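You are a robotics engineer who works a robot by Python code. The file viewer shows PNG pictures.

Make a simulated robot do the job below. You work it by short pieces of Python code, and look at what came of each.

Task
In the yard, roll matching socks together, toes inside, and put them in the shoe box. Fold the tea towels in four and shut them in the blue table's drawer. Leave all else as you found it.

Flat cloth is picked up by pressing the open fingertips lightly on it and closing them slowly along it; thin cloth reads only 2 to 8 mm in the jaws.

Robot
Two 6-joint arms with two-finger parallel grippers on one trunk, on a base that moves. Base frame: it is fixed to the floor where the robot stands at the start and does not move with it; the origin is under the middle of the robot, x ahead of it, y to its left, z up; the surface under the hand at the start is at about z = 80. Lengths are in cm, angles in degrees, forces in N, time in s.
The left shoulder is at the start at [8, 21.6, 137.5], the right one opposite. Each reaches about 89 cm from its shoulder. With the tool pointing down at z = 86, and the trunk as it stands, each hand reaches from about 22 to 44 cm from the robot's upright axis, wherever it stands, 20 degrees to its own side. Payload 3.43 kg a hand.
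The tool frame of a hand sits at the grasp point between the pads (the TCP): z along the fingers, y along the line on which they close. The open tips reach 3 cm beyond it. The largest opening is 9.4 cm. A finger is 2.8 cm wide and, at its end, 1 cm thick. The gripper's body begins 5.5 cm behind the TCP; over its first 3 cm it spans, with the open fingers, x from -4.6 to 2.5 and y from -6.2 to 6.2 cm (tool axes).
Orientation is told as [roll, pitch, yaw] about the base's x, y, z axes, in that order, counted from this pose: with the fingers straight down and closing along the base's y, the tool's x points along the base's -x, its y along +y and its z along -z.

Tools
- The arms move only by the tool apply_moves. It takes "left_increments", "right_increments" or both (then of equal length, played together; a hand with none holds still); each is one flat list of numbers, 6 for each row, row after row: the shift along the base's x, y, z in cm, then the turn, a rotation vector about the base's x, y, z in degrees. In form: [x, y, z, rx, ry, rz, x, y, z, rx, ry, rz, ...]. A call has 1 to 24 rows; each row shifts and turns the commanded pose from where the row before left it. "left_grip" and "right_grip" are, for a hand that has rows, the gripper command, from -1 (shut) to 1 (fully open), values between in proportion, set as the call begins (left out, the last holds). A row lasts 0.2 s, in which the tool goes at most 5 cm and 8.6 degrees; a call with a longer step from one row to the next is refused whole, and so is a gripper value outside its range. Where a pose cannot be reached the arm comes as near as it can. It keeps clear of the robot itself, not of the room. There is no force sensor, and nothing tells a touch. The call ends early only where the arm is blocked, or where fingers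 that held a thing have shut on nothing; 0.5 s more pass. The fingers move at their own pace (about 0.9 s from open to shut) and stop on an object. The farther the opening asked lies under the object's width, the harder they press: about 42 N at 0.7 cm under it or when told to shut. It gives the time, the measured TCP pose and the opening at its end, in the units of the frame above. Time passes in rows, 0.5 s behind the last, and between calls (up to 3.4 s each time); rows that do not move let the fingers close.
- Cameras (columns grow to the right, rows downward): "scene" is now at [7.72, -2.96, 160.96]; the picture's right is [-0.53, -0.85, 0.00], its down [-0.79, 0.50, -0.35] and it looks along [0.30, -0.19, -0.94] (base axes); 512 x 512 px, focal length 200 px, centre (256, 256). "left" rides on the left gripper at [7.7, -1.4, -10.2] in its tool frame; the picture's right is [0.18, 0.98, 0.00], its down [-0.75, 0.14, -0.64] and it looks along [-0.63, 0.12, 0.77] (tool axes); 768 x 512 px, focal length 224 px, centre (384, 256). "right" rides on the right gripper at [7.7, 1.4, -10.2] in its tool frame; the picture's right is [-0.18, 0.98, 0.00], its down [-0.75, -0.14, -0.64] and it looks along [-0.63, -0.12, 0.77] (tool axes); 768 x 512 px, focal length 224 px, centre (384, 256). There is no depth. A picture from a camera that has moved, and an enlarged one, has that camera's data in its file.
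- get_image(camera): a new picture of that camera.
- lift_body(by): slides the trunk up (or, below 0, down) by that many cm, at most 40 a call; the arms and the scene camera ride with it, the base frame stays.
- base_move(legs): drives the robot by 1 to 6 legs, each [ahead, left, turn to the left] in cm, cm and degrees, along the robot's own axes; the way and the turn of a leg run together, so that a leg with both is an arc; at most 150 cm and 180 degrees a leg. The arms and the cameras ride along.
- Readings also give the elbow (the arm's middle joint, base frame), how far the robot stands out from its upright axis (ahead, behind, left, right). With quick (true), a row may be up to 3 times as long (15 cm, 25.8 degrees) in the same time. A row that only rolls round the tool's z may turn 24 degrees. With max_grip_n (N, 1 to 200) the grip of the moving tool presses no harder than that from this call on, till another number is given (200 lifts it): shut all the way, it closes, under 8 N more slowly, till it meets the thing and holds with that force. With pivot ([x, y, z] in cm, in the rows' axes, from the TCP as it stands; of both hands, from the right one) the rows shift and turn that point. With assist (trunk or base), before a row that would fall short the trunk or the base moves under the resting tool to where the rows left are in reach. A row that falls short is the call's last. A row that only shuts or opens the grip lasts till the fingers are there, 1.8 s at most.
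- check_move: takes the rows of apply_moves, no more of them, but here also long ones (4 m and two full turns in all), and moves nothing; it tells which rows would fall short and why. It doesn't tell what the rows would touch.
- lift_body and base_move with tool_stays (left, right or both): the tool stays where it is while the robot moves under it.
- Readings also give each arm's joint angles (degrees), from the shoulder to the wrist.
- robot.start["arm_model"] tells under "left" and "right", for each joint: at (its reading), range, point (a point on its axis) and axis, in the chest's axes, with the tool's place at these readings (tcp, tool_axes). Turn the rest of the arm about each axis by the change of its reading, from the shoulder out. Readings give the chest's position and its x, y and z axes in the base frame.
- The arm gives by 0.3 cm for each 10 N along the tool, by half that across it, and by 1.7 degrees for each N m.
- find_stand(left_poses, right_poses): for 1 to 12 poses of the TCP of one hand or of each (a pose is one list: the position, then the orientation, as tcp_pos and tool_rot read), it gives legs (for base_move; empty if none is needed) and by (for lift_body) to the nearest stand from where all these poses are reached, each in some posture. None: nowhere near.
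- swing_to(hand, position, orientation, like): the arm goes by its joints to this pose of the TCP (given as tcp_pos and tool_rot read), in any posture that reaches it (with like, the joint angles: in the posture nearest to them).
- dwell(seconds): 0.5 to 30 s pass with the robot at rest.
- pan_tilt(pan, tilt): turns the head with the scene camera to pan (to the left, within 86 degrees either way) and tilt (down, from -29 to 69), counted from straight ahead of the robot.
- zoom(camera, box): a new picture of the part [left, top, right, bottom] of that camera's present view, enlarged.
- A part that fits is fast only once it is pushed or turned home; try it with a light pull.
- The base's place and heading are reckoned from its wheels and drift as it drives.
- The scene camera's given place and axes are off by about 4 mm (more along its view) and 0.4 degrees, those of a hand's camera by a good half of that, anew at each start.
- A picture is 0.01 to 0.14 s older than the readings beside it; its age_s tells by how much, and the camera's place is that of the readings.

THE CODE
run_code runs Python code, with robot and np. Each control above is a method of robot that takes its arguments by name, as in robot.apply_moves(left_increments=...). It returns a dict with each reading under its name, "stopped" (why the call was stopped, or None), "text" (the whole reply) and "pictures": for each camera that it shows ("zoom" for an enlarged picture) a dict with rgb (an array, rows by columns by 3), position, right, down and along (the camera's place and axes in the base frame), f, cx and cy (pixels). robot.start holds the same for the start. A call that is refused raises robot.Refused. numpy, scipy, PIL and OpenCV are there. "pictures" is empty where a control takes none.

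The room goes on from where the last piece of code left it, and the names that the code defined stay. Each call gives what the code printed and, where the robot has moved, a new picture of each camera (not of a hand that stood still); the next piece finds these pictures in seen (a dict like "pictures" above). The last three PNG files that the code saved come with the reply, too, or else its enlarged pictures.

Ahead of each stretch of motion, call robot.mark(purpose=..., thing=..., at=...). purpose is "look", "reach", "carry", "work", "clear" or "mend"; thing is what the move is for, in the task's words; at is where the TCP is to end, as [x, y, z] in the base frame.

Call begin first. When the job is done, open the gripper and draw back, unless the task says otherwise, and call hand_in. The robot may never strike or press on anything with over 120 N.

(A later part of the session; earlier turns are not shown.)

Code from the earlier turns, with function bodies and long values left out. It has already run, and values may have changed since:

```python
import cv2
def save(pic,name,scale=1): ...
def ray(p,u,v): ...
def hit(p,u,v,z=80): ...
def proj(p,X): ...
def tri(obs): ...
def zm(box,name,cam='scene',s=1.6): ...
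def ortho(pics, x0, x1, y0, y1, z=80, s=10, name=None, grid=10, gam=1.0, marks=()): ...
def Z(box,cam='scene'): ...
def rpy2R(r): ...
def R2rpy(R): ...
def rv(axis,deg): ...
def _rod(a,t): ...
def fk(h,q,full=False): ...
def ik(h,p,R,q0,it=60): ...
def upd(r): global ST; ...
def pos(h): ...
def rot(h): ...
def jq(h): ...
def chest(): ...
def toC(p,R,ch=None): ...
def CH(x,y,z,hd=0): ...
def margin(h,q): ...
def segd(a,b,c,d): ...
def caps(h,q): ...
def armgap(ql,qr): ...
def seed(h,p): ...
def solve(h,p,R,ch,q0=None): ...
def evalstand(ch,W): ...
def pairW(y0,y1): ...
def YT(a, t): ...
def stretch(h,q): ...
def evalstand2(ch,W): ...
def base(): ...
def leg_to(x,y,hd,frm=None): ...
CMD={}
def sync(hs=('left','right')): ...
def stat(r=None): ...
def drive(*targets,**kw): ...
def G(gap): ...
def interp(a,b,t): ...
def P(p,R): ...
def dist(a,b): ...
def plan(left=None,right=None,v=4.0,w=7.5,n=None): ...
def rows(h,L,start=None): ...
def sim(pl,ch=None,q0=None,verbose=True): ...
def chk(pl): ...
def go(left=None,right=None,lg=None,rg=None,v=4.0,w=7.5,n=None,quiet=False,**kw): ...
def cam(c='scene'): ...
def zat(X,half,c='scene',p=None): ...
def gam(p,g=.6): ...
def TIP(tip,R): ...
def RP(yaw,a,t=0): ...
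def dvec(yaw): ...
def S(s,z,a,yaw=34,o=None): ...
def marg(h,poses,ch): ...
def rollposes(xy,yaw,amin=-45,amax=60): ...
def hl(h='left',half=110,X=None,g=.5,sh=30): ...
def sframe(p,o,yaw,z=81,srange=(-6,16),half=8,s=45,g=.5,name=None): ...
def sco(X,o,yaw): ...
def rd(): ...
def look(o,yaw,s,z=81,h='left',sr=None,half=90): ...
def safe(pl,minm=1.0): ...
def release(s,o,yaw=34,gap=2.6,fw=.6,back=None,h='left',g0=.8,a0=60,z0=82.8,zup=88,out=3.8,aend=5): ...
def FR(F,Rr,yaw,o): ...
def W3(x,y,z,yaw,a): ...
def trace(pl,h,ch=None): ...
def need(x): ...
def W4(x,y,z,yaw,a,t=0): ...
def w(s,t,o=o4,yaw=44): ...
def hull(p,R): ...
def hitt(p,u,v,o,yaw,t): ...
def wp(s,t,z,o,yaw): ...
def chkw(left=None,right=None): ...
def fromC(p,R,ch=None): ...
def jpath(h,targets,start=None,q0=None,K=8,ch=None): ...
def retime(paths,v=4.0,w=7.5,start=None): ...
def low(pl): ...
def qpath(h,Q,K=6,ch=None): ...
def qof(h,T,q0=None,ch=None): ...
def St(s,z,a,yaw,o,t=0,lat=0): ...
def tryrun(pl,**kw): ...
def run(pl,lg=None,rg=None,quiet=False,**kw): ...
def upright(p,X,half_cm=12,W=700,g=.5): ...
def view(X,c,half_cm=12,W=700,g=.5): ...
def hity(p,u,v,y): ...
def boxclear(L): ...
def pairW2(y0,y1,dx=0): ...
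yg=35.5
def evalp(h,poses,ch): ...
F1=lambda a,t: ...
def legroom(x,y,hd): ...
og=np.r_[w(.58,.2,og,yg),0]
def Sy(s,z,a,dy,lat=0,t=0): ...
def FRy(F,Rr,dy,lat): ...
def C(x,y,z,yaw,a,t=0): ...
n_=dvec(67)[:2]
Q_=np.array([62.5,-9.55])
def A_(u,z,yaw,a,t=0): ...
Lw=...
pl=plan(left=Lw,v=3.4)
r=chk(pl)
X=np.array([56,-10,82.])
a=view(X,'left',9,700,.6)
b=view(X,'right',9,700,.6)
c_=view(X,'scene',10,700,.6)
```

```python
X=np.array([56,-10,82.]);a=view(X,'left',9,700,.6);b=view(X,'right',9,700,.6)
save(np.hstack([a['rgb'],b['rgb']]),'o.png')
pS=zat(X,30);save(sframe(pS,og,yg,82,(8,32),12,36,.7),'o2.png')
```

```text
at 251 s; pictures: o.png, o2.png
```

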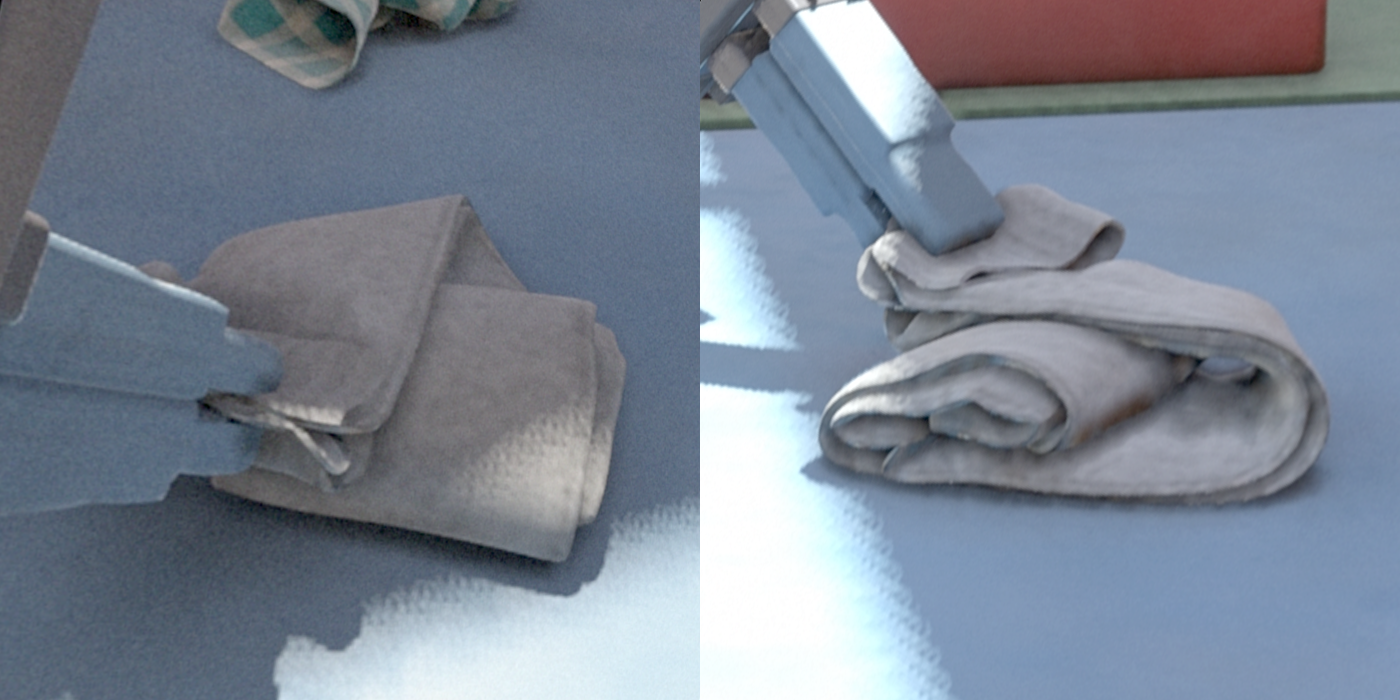

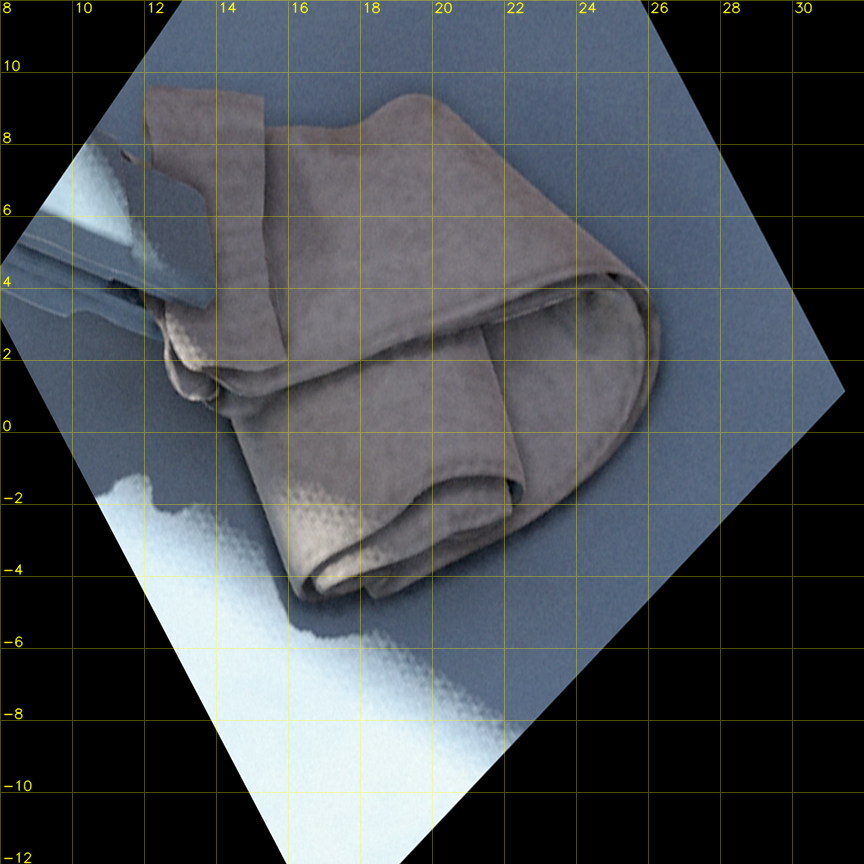

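```python
tp=pos('left')+3*rot('left')[:,2];print(tp.round(1),sco(tp,og,yg))
yb=52;db=dvec(yb)
def B_(u,z,a,lat=0,yaw=yb): return TIP(np.r_[(tp+db*u+np.cross([0,0,1],db)*lat)[:2],z],RP(yaw,a))
robot.mark(purpose='clear',thing='grey socks',at=B_(-4,86,-25)[0].tolist())
go(left=[B_(-.3,83.4,-45,-.4,47)],lg=2.2,n=[1],quiet=True)
pl=plan(left=[B_(-3.0,83.6,-42,-.8,50),B_(-4.2,85.2,-34,-1.2),B_(-2.5,88.5,-20,-1.6)],v=2.6);safe(pl);run(pl)
X=np.array([55,-9,82.]);a=view(X,'left',9,700,.6);b=view(X,'right',9,700,.6)
save(np.hstack([a['rgb'],b['rgb']]),'o.png')
```

```text
[53.8 -5.9 83.6] [14.   3.  83.6]
t=253.6 base [10.33, -46.45, -8.6] chestz 139.5
 l [49.98, -5.0, 91.25] [-19.9, 0.2, 52.2] gap 2.24 q [57, -1, 111, 21, -108, 10]
 r [51.27, -77.97, 98.02] [-0.1, -22.0, 33.1] gap 5.98 q [15, 0, 122, 19, -109, -49]
at 254 s; pictures: scene, left, o.png
```

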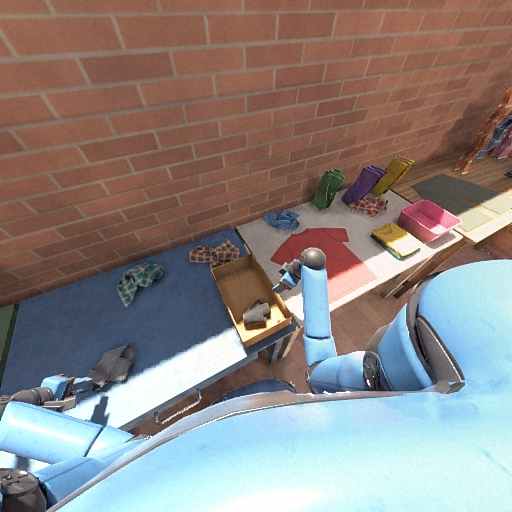

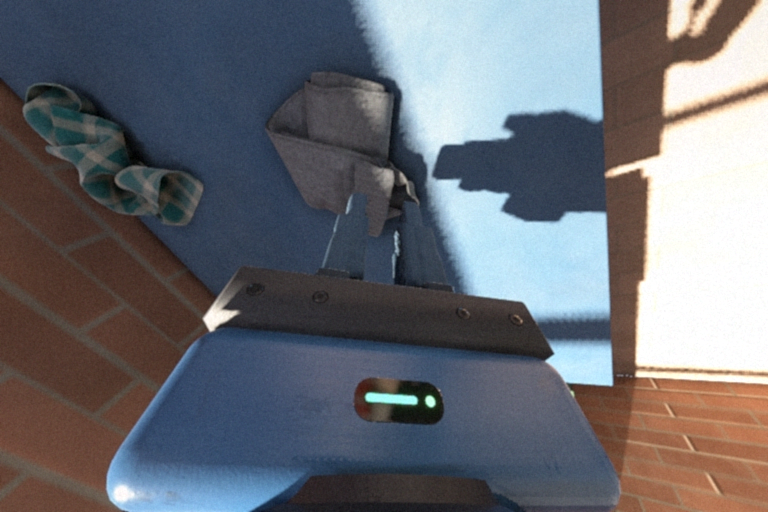

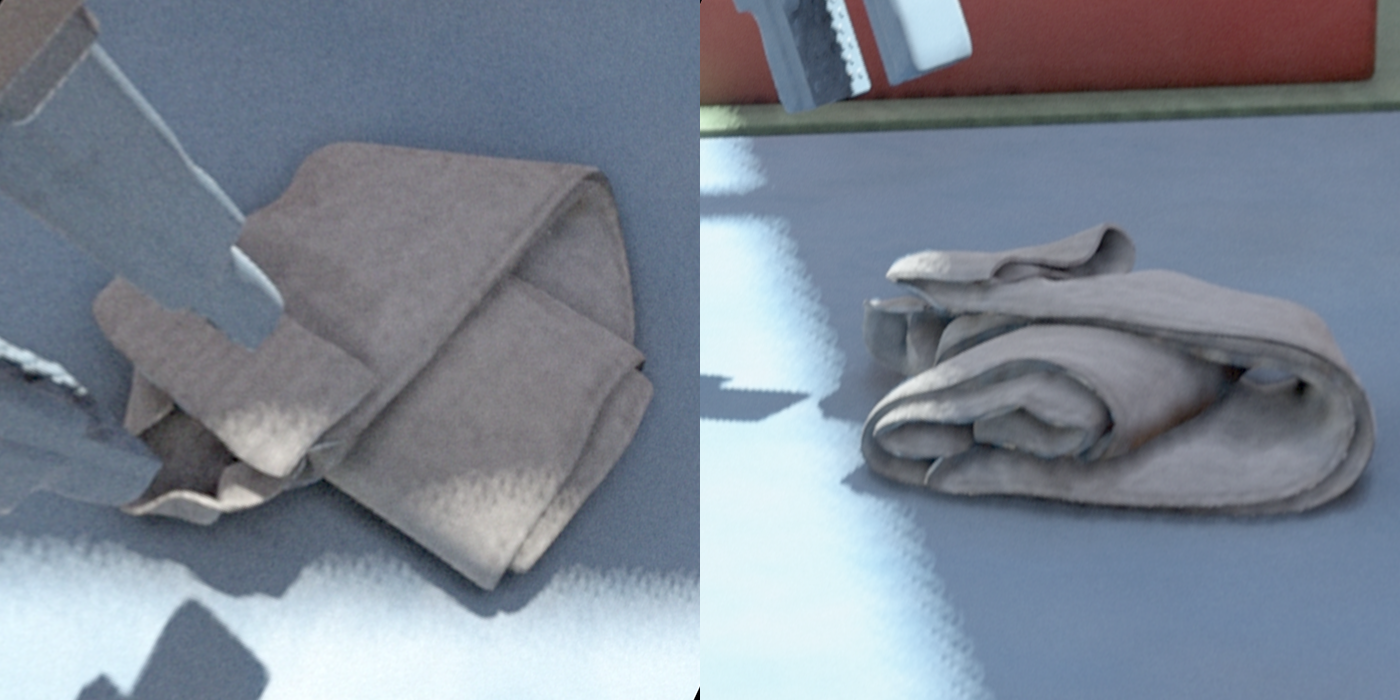

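```python
ob=np.array([53.8,-5.9,0]);X=wp(3,-2,82,ob,yb)
zS=zat(X,25);zL=zat(X,110,'left')
save(np.hstack([sframe(zS,ob,yb,82.5,(-6,16),11,38,.65),sframe(zL,ob,yb,82.5,(-6,16),11,38,.65)]),'o2.png')
print(sco(zS['position'],ob,yb),sco(zL['position'],ob,yb))
b=view(wp(0,0,82.5,ob,yb),'right',5,800,.55);a=view(wp(0,0,82.5,ob,yb),'scene',6,800,.55);save(np.hstack([a['rgb'],b['rgb']]),'o.png');PA,PB=a,b
```

```text
[  1.  -55.6 165. ] [ -5.6  -9.3 101.2]
at 254 s; pictures: o2.png, o.png
```

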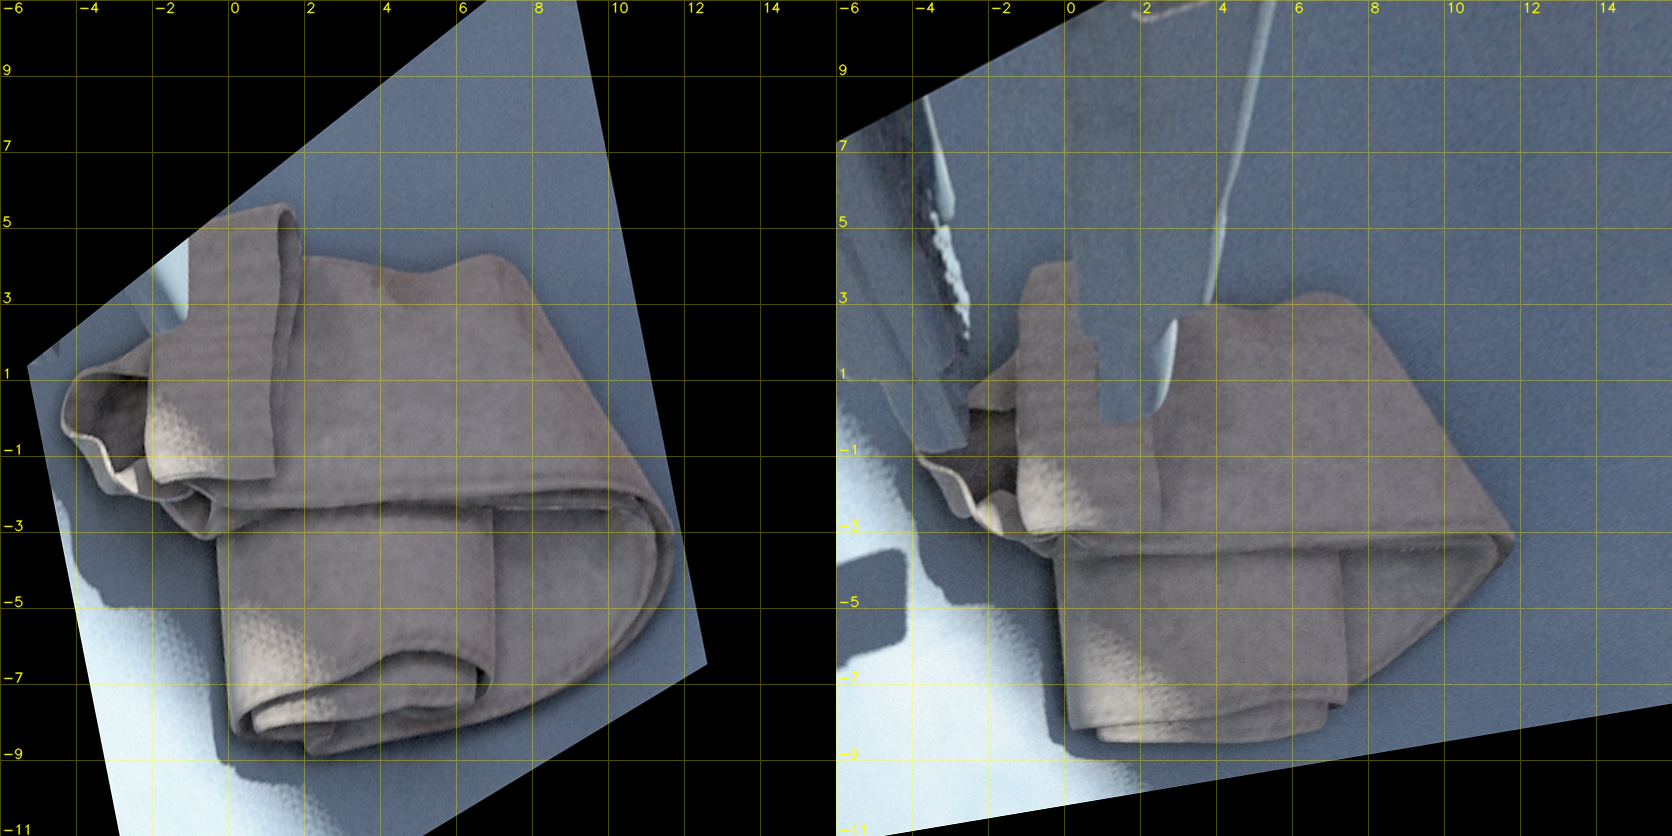

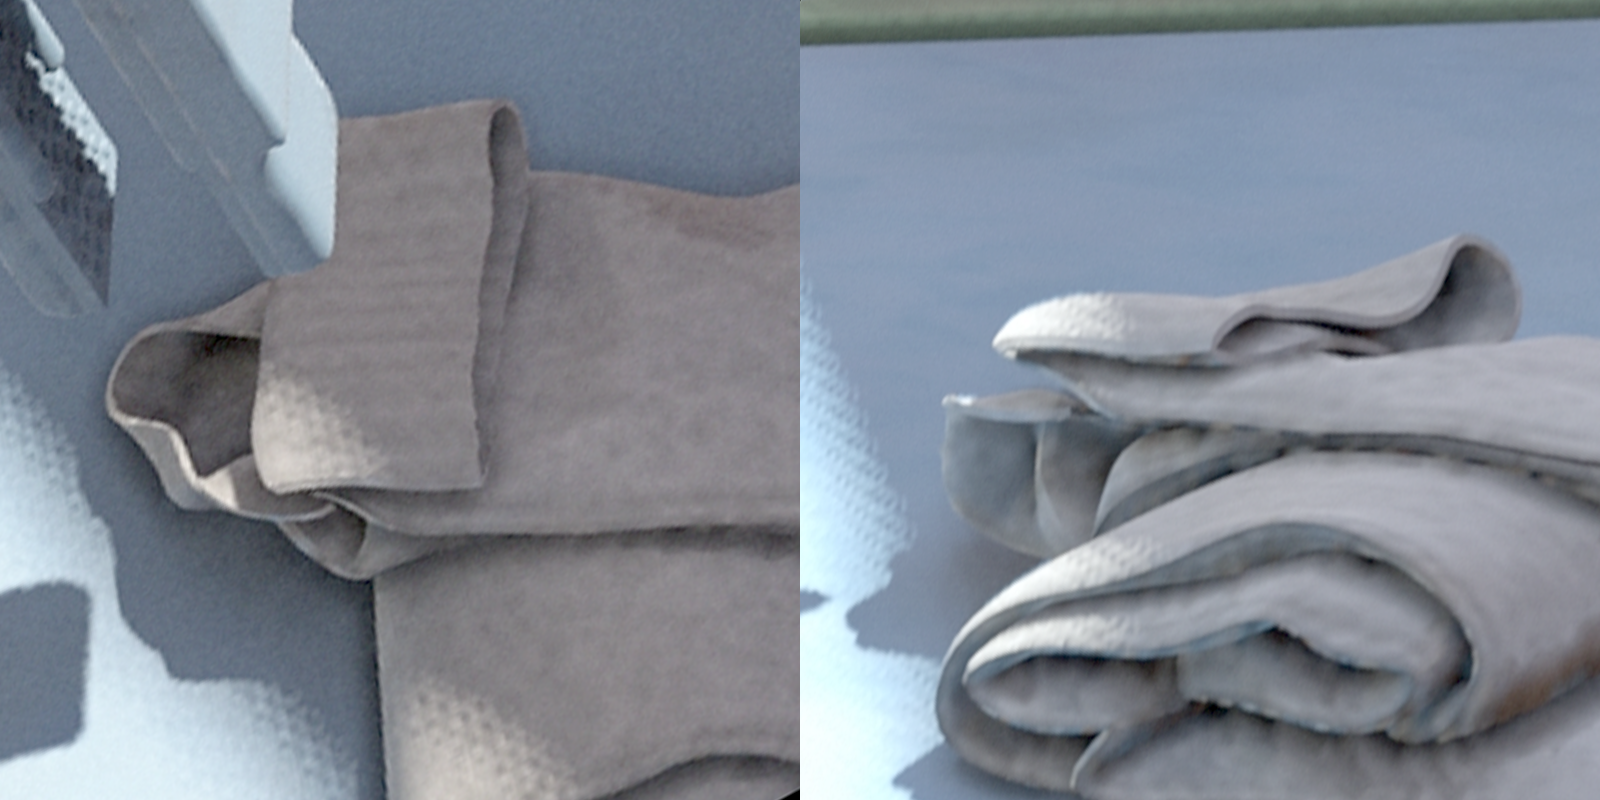

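```python
for nm,a_,b_ in(('cuff near corner',(485,488),(422,350)),('hinge near',(275,490),(200,350)),('cuff far corner',(505,102),(668,238))):
    Xx,e=tri([(PA,*a_),(PB,*b_)]);print(nm,sco(Xx,ob,yb),e)
pr_=view(wp(4,-2,82,ob,yb),'right',8,900,.55)
for s_ in(0,2,4,6,8,10):
    for z_ in(80,81,82,83,84):
        u,v=proj(pr_,wp(s_,-3.2,z_,ob,yb));cv2.circle(pr_['rgb'],(int(u),int(v)),3,(255,255,0) if z_%2==0 else (255,0,0),-1)
save(pr_['rgb'],'o.png')
```

```text
cuff near corner [ 1.4 -2.3 83.8] [0.16, 0.16]
hinge near [-1.7 -2.2 83.4] [0.1, 0.1]
cuff far corner [ 1.5  4.6 83.8] [0.05, 0.05]
at 254 s; pictures: o.png
```

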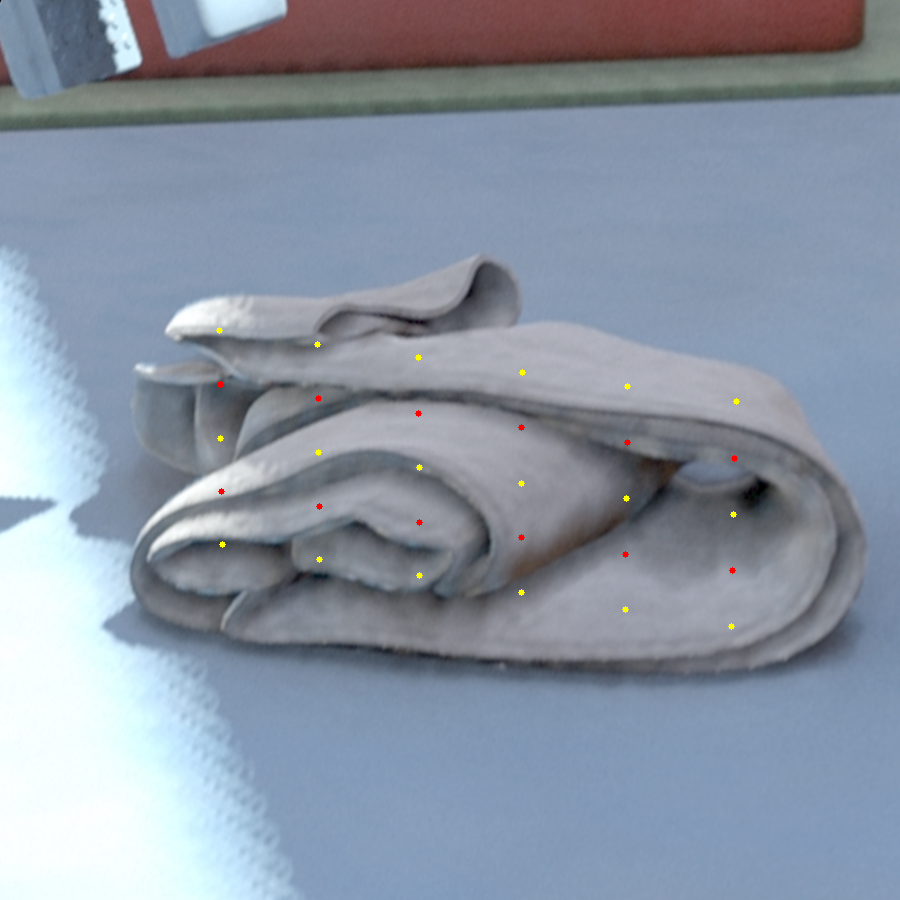

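```python
def FRb(F,Rr,lat=0,yaw=None):
    F=np.array(F,float);Rr=np.array(Rr,float);m=(F+Rr)/2;d=F-Rr
    return TIP(np.r_[w(m[0],lat,ob,yb),m[1]],RP(yb if yaw is None else yaw,np.degrees(np.arctan2(-d[1],d[0])))),float(np.linalg.norm(d))
robot.mark(purpose='work',thing='grey socks',at=FRb((5.9,82.4),(-3.4,81.3),.3)[0][0].tolist())
T0,_=FRb((5.6,86.0),(3.4,85.7),.3);T1,_=FRb((5.9,82.65),(3.7,82.6),.3)
pl=plan(left=[T0,T1],v=4,n=[2,2]);safe(pl);run(pl,quiet=True)
T,g=FRb((5.9,82.45),(0.1,82.5),.3);go(left=[T],lg=g,n=[2],quiet=True)
T,g=FRb((5.9,82.4),(-3.4,81.4),.3);go(left=[T],lg=g,n=[2])
X=wp(2,-1,82,ob,yb);a=view(X,'left',8,700,.6);b=view(X,'right',9,700,.6)
save(np.hstack([a['rgb'],b['rgb']]),'o.png');save(sframe(zat(X,25),ob,yb,82,(-8,14),11,36,.65),'o2.png')
```

```text
t=257.8 base [10.32, -46.44, -8.7] chestz 139.5
 l [54.62, -6.26, 84.88] [-6.3, -0.2, 52.2] gap 9.35 q [44, 3, 97, 6, -98, 18]
 r [51.27, -77.97, 98.03] [-0.1, -22.0, 33.1] gap 5.98 q [15, 0, 122, 19, -109, -49]
at 258 s; pictures: scene, left, o.png, o2.png
```

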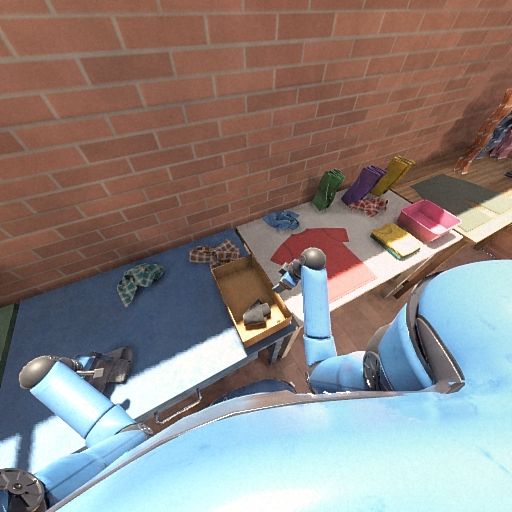

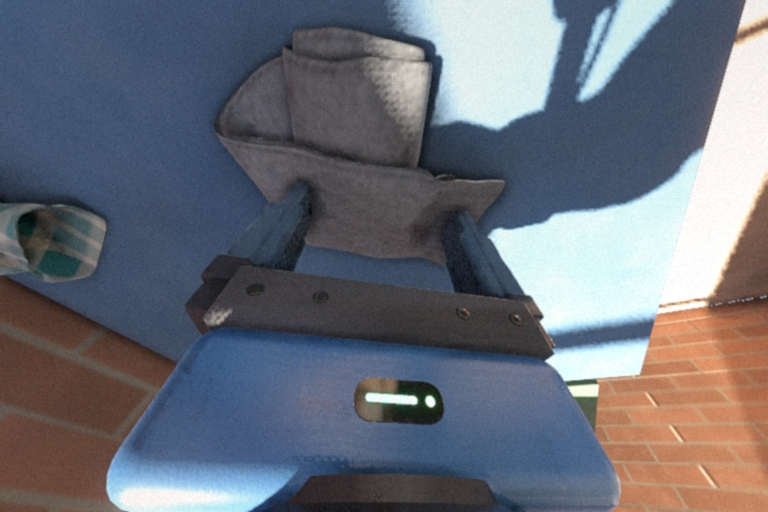

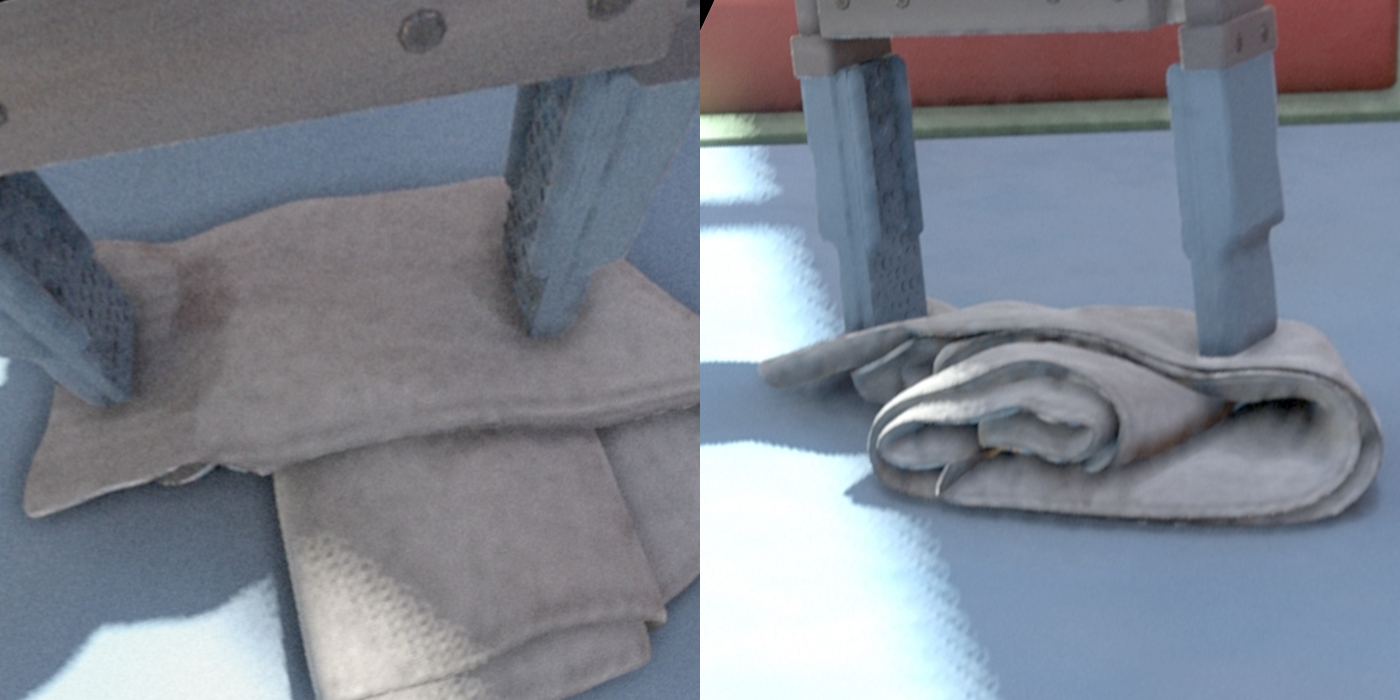

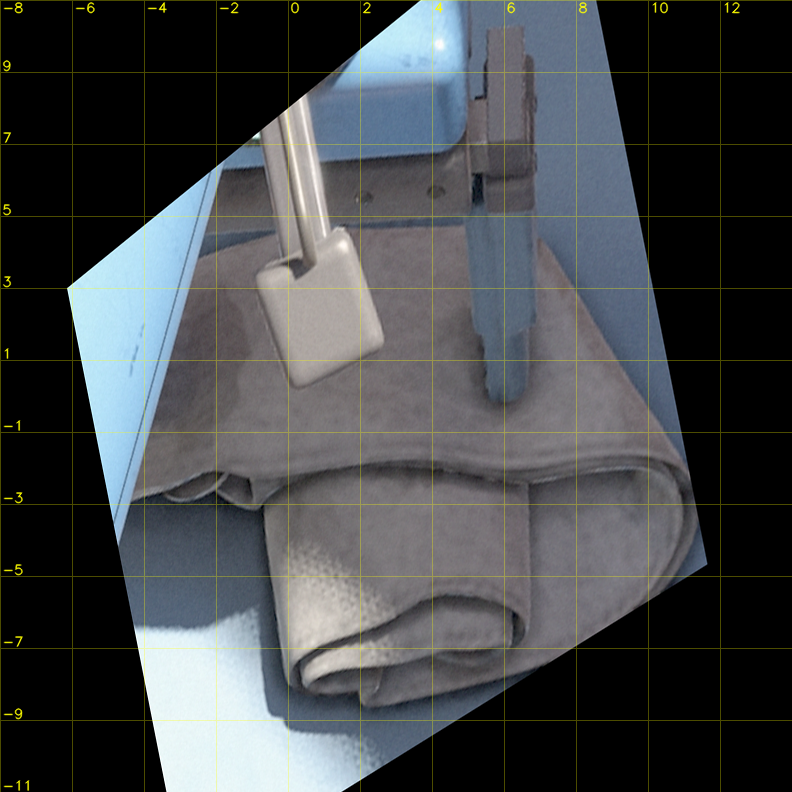

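```python
robot.mark(purpose='reach',thing='grey socks',at=FRb((8.2,80.8),(-1.2,80.7),-1.1)[0][0].tolist())
Ws=[FRb((6.3,84.3),(-3.0,83.4),0)[0],FRb((8.2,84.2),(-1.2,83.9),-1.1)[0],FRb((8.2,80.8),(-1.2,80.65),-1.1)[0]]
pl=plan(left=Ws,v=2.3);safe(pl);run(pl,quiet=True)
X=wp(3,-1,82,ob,yb);a=view(X,'left',8,600,.6);b=view(X,'right',9,600,.6)
T,g=FRb((5.6,80.7),(0.4,80.55),-1.1);go(left=[T],lg=g,n=[3],max_grip_n=16)
a2=view(X,'left',8,600,.6);b2=view(X,'right',9,600,.6)
save(np.vstack([np.hstack([a['rgb'],b['rgb']]),np.hstack([a2['rgb'],b2['rgb']])]),'o.png')
```

```text
t=260.7 base [10.33, -46.45, -8.7] chestz 139.5
 l [55.45, -8.61, 83.81] [-2.1, -0.1, 52.1] gap 7.46 q [38, 3, 95, 2, -97, 24]
 r [51.21, -78.01, 98.05] [-0.1, -22.1, 33.1] gap 5.98 q [15, 0, 122, 19, -109, -49]
at 262 s; pictures: scene, left, o.png
```

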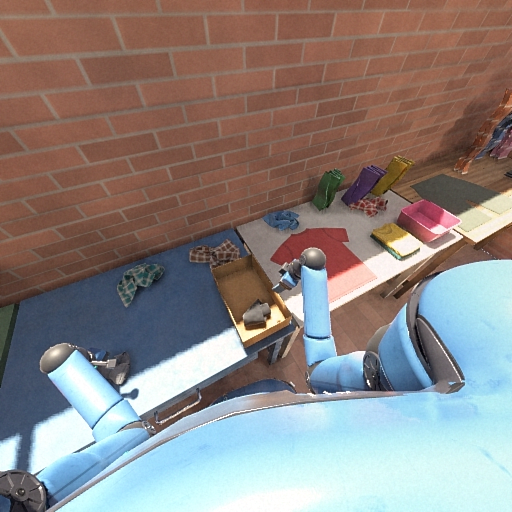

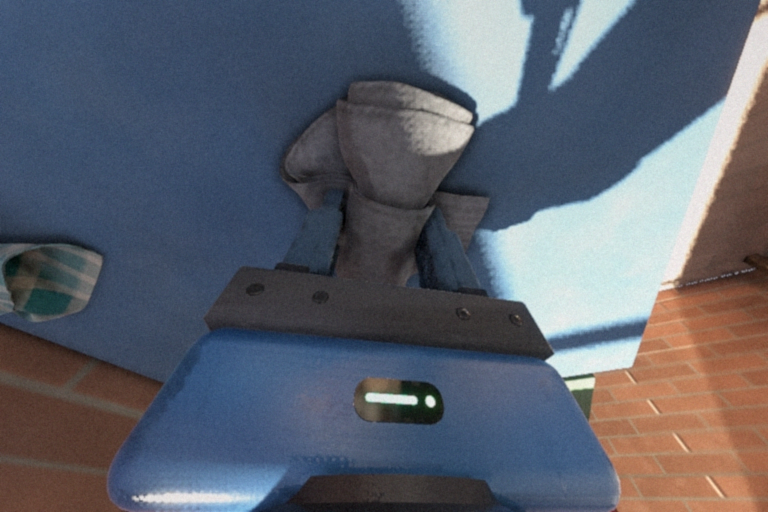

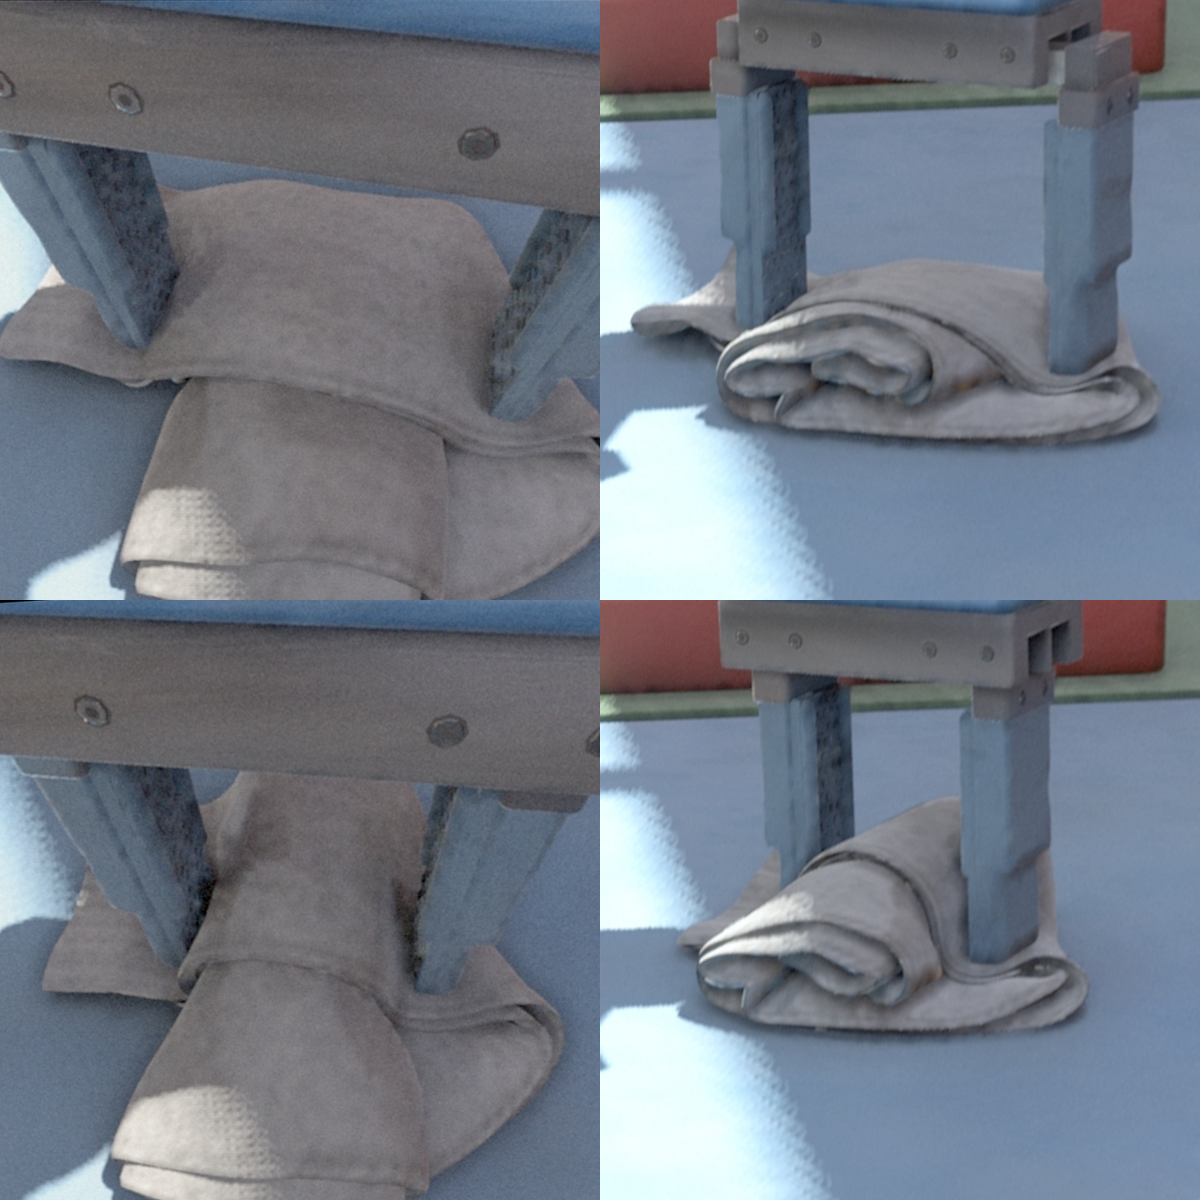

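```python
T,g=FRb((4.8,80.7),(1.2,80.55),-1.1);go(left=[T],lg=g,n=[3],max_grip_n=25)
robot.mark(purpose='carry',thing='grey socks',at=[66,-63,84])
p0,R0_=CMD['left']
Lw=[(p0+[0.5,-.5,4],R0_),(p0+[4,-6,12],YT(60,5))]
pl=plan(left=Lw,v=3.5);sim(pl);safe(pl);run(pl)
X=pos('left')+3*rot('left')[:,2];a=view(X,'left',8,600,.6);b=view(X,'right',9,600,.6);c_=view(X,'scene',10,600,.6)
save(np.hstack([a['rgb'],b['rgb'],c_['rgb']]),'o.png')
```

```text
t=262.8 base [10.32, -46.45, -8.7] chestz 139.5
 l [55.39, -8.62, 83.84] [-2.4, -0.1, 52.0] gap 3.56 q [38, 3, 95, 2, -97, 23]
 r [51.21, -78.0, 98.05] [-0.1, -22.1, 33.1] gap 5.98 q [15, 0, 122, 19, -109, -49]
sim rows 5 {'left': 'err 0.0 margin 0 step 6 q [  24    8  111   -4 -115   43]'} armgap 31.1
sim rows 5 {'left': 'err 0.0 margin 0 step 6 q [  24    8  111   -4 -115   43]'} armgap 31.1
check: every row is in reach
t=264.3 base [10.32, -46.45, -8.6] chestz 139.5
 l [59.36, -14.58, 95.67] [0.0, -5.2, 60.2] gap 3.52 q [24, 8, 111, -4, -115, 43]
 r [51.25, -77.94, 98.06] [-0.1, -22.0, 33.1] gap 5.98 q [15, 0, 122, 19, -109, -49]
at 265 s; pictures: scene, left, o.png
```

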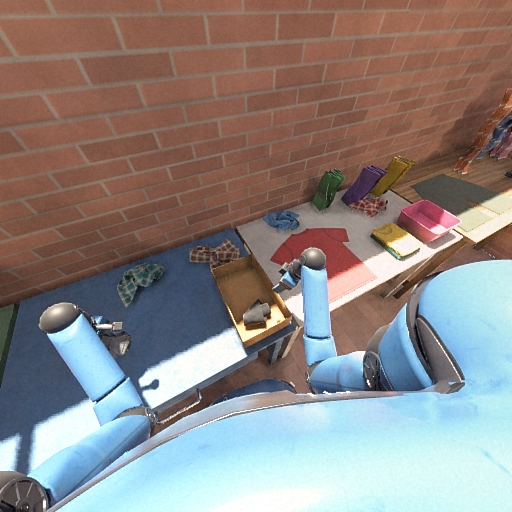

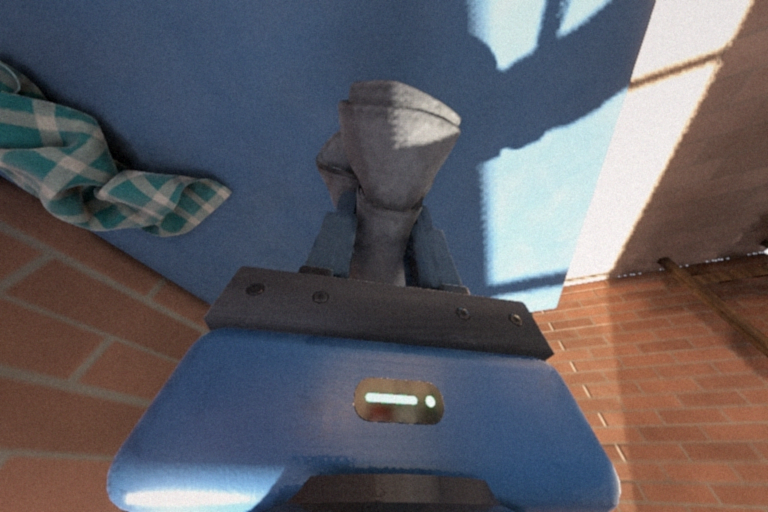

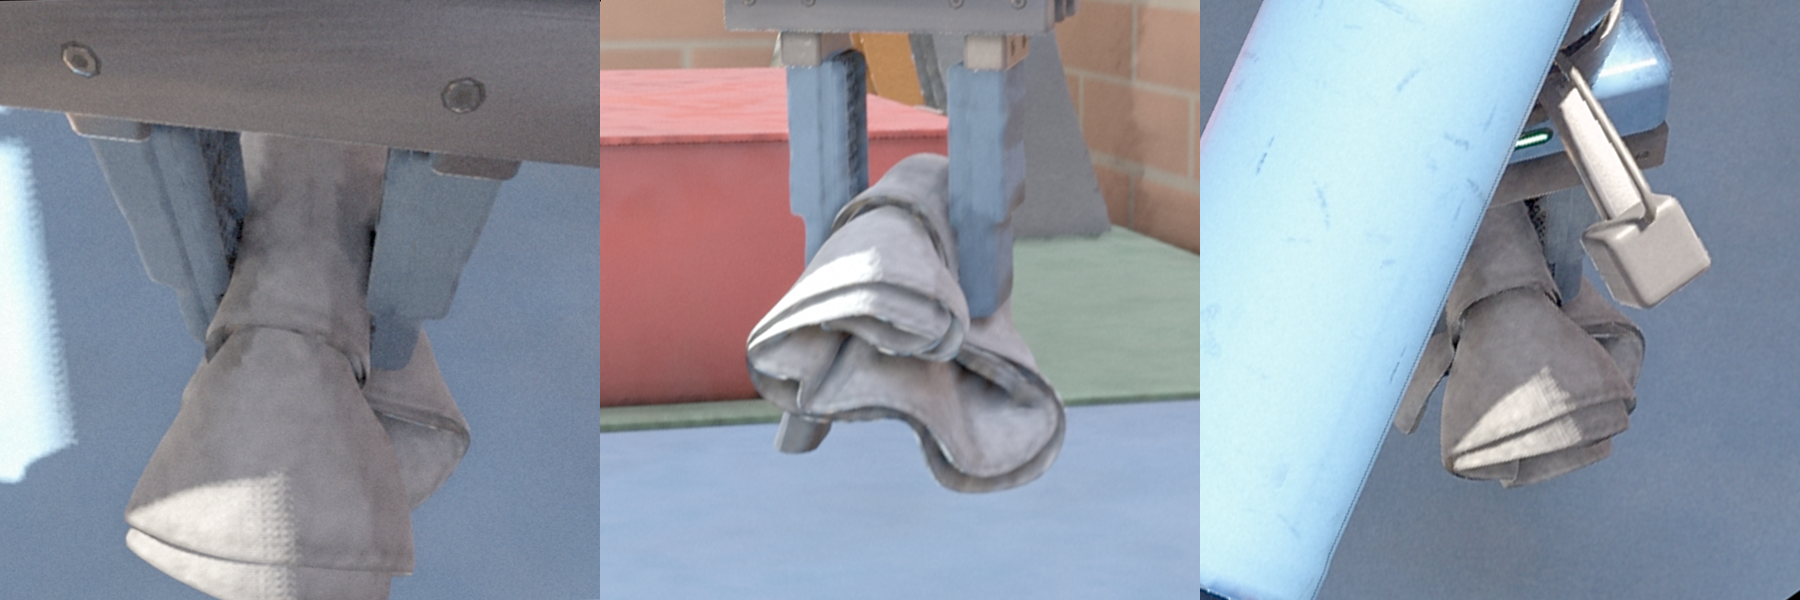

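```python
pS=zat([60,-65,85],45)
a=ortho([pS],36,82,-82,-48,z=89.6,s=18,grid=5,gam=.8);b=ortho([pS],36,82,-82,-48,z=80.3,s=18,grid=5,gam=.8)
save(np.hstack([a,b]),'o.png')
Lw=[C(65,-36,96.5,75,-14,8),C(68.5,-58,96,88,-20,3),C(68.3,-63,91,90,-24),C(68,-63,86.5,90,-25)]
Lp,_=jpath('left',Lw,K=6);pl=retime({'left':Lp},v=4.5);sim(pl);chk(pl)
for p,R in pl['left']: print((p+3*R[:,2]).round(1),boxclear([(p,R)]))
print(evalp('left',[C(66,-63,83,90,-18),C(64,-63,81.3,90,-8)],chest()))
```

```text
sim rows 13 {'left': 'err 0.0 margin 1 step 9 q [-36  27  68 -18 -77 137]'} armgap 8.2
check: every row is in reach
[ 61.5 -18.2  93.3] 9
[ 63.  -22.2  94.1] 9
[ 64.1 -26.4  94.8] 9
[ 64.8 -30.7  95.6] 9
[ 65.  -35.1  96.3] 9
[ 66.4 -39.2  96.2] 9
[ 67.6 -43.4  96. ] 9
[ 68.4 -47.7  95.9] 9
[ 68.8 -52.1  95.9] 9
[ 68.6 -56.5  96. ] 9
[ 68.6 -60.   94. ] 9
[ 68.3 -63.   90.8] 9
[ 68.  -63.   86.5] 9
[(0.0, -35, 61, -12, -76), (0.0, -34, 54, -5, -79)]
at 265 s; pictures: scene, o.png
```

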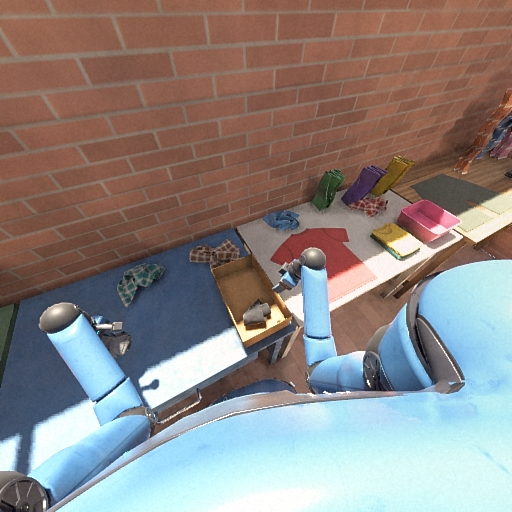

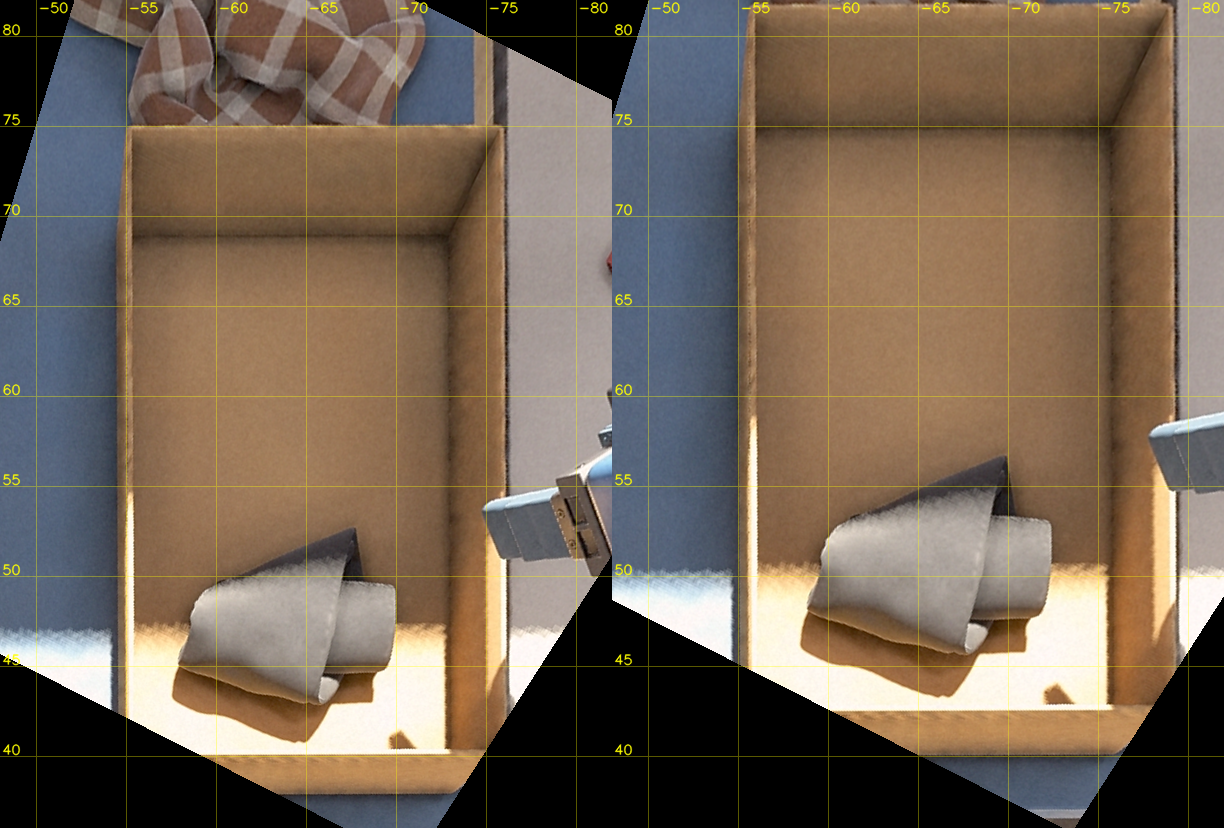

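```python
Lw=[C(64,-36,96.5,75,-14,8),C(67.3,-61,96.5,88,-20,3),C(67.4,-63.5,92,90,-24),C(67.4,-63.5,85.2,90,-25)]
Lp,_=jpath('left',Lw,K=6);pl=retime({'left':Lp},v=4.5);safe(pl,0);run(pl)
X=pos('left')+3*rot('left')[:,2]-[0,0,1];a=view(X,'left',8,600,.6);b=view(X,'right',9,600,.6);c_=view(X,'scene',10,600,.6)
save(np.hstack([a['rgb'],b['rgb'],c_['rgb']]),'o.png')
```

```text
t=268.3 base [10.33, -46.45, -8.7] chestz 139.5
 l [66.06, -63.54, 87.99] [-25.0, 0.1, 90.0] gap 3.52 q [-37, 27, 66, -18, -75, 138]
 r [51.24, -77.97, 98.04] [-0.1, -22.1, 33.1] gap 5.98 q [15, 0, 122, 19, -109, -49]
at 269 s; pictures: scene, left, o.png
```

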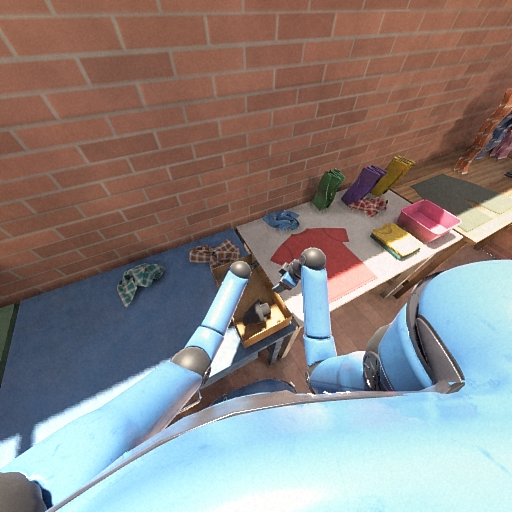

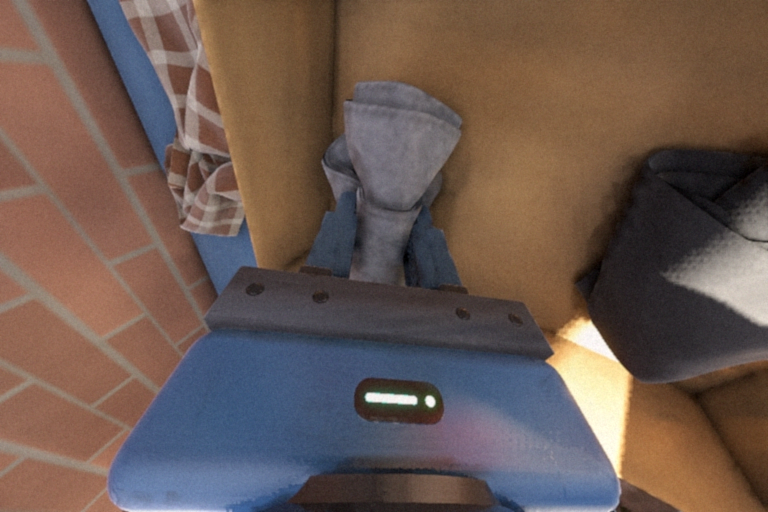

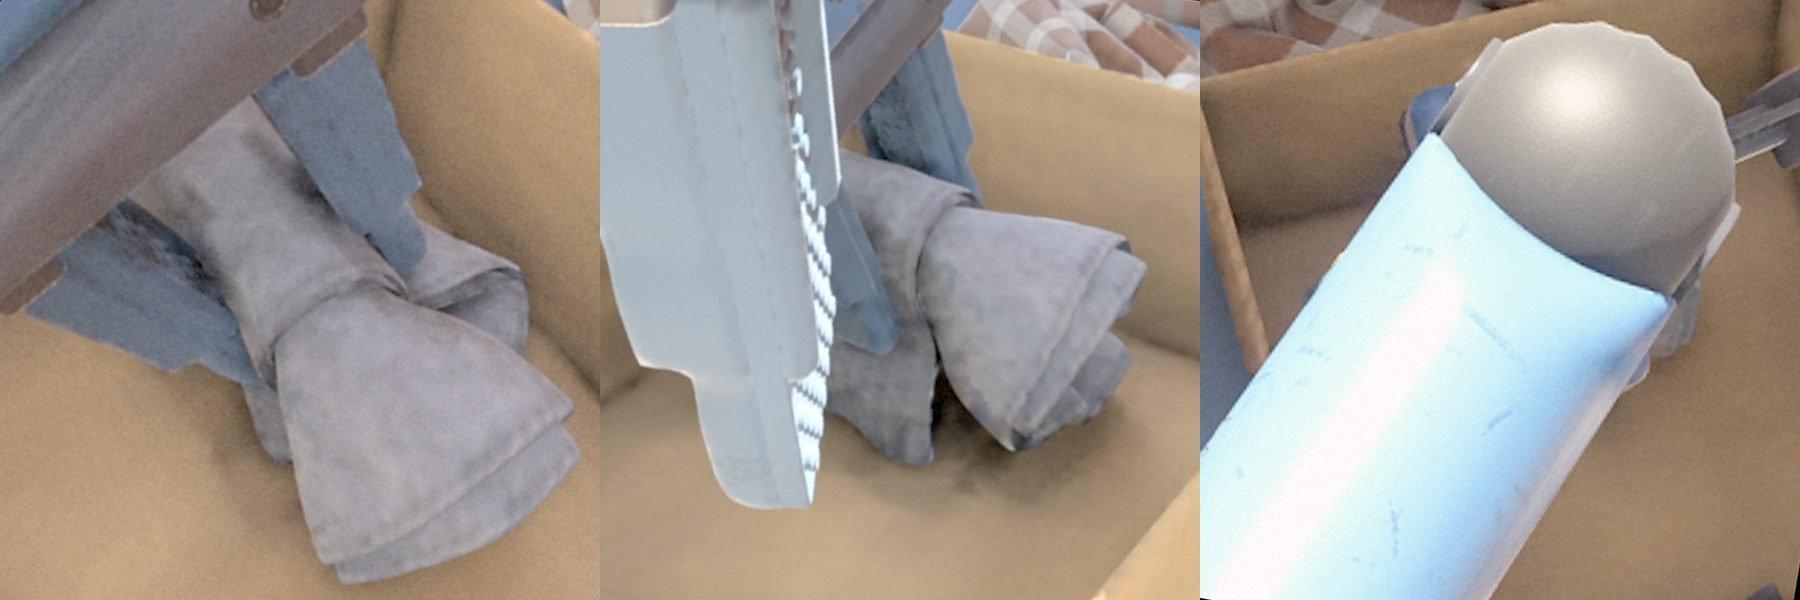

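```python
Lw=[C(66.6,-63.5,83.9,90,-25),C(64.6,-63.5,82.6,90,-22),C(63.0,-63.5,81.7,90,-14)]
pl=plan(left=Lw,v=1.6);safe(pl);print(boxclear(pl['left']));run(pl)
X=pos('left')+3*rot('left')[:,2]+[1,-2,1];a=view(X,'left',8,600,.6);b=view(X,'right',9,600,.6);c_=view(X,'scene',10,600,.6)
save(np.hstack([a['rgb'],b['rgb'],c_['rgb']]),'o.png')
```

```text
3.9
t=270.9 base [10.33, -46.45, -8.6] chestz 139.5
 l [62.18, -63.5, 84.58] [-14.0, 0.0, 90.0] gap 3.52 q [-38, 27, 62, -10, -79, 137]
 r [51.24, -77.96, 98.04] [-0.1, -22.0, 33.1] gap 5.98 q [15, 0, 122, 19, -109, -49]
at 271 s; pictures: scene, left, o.png
```

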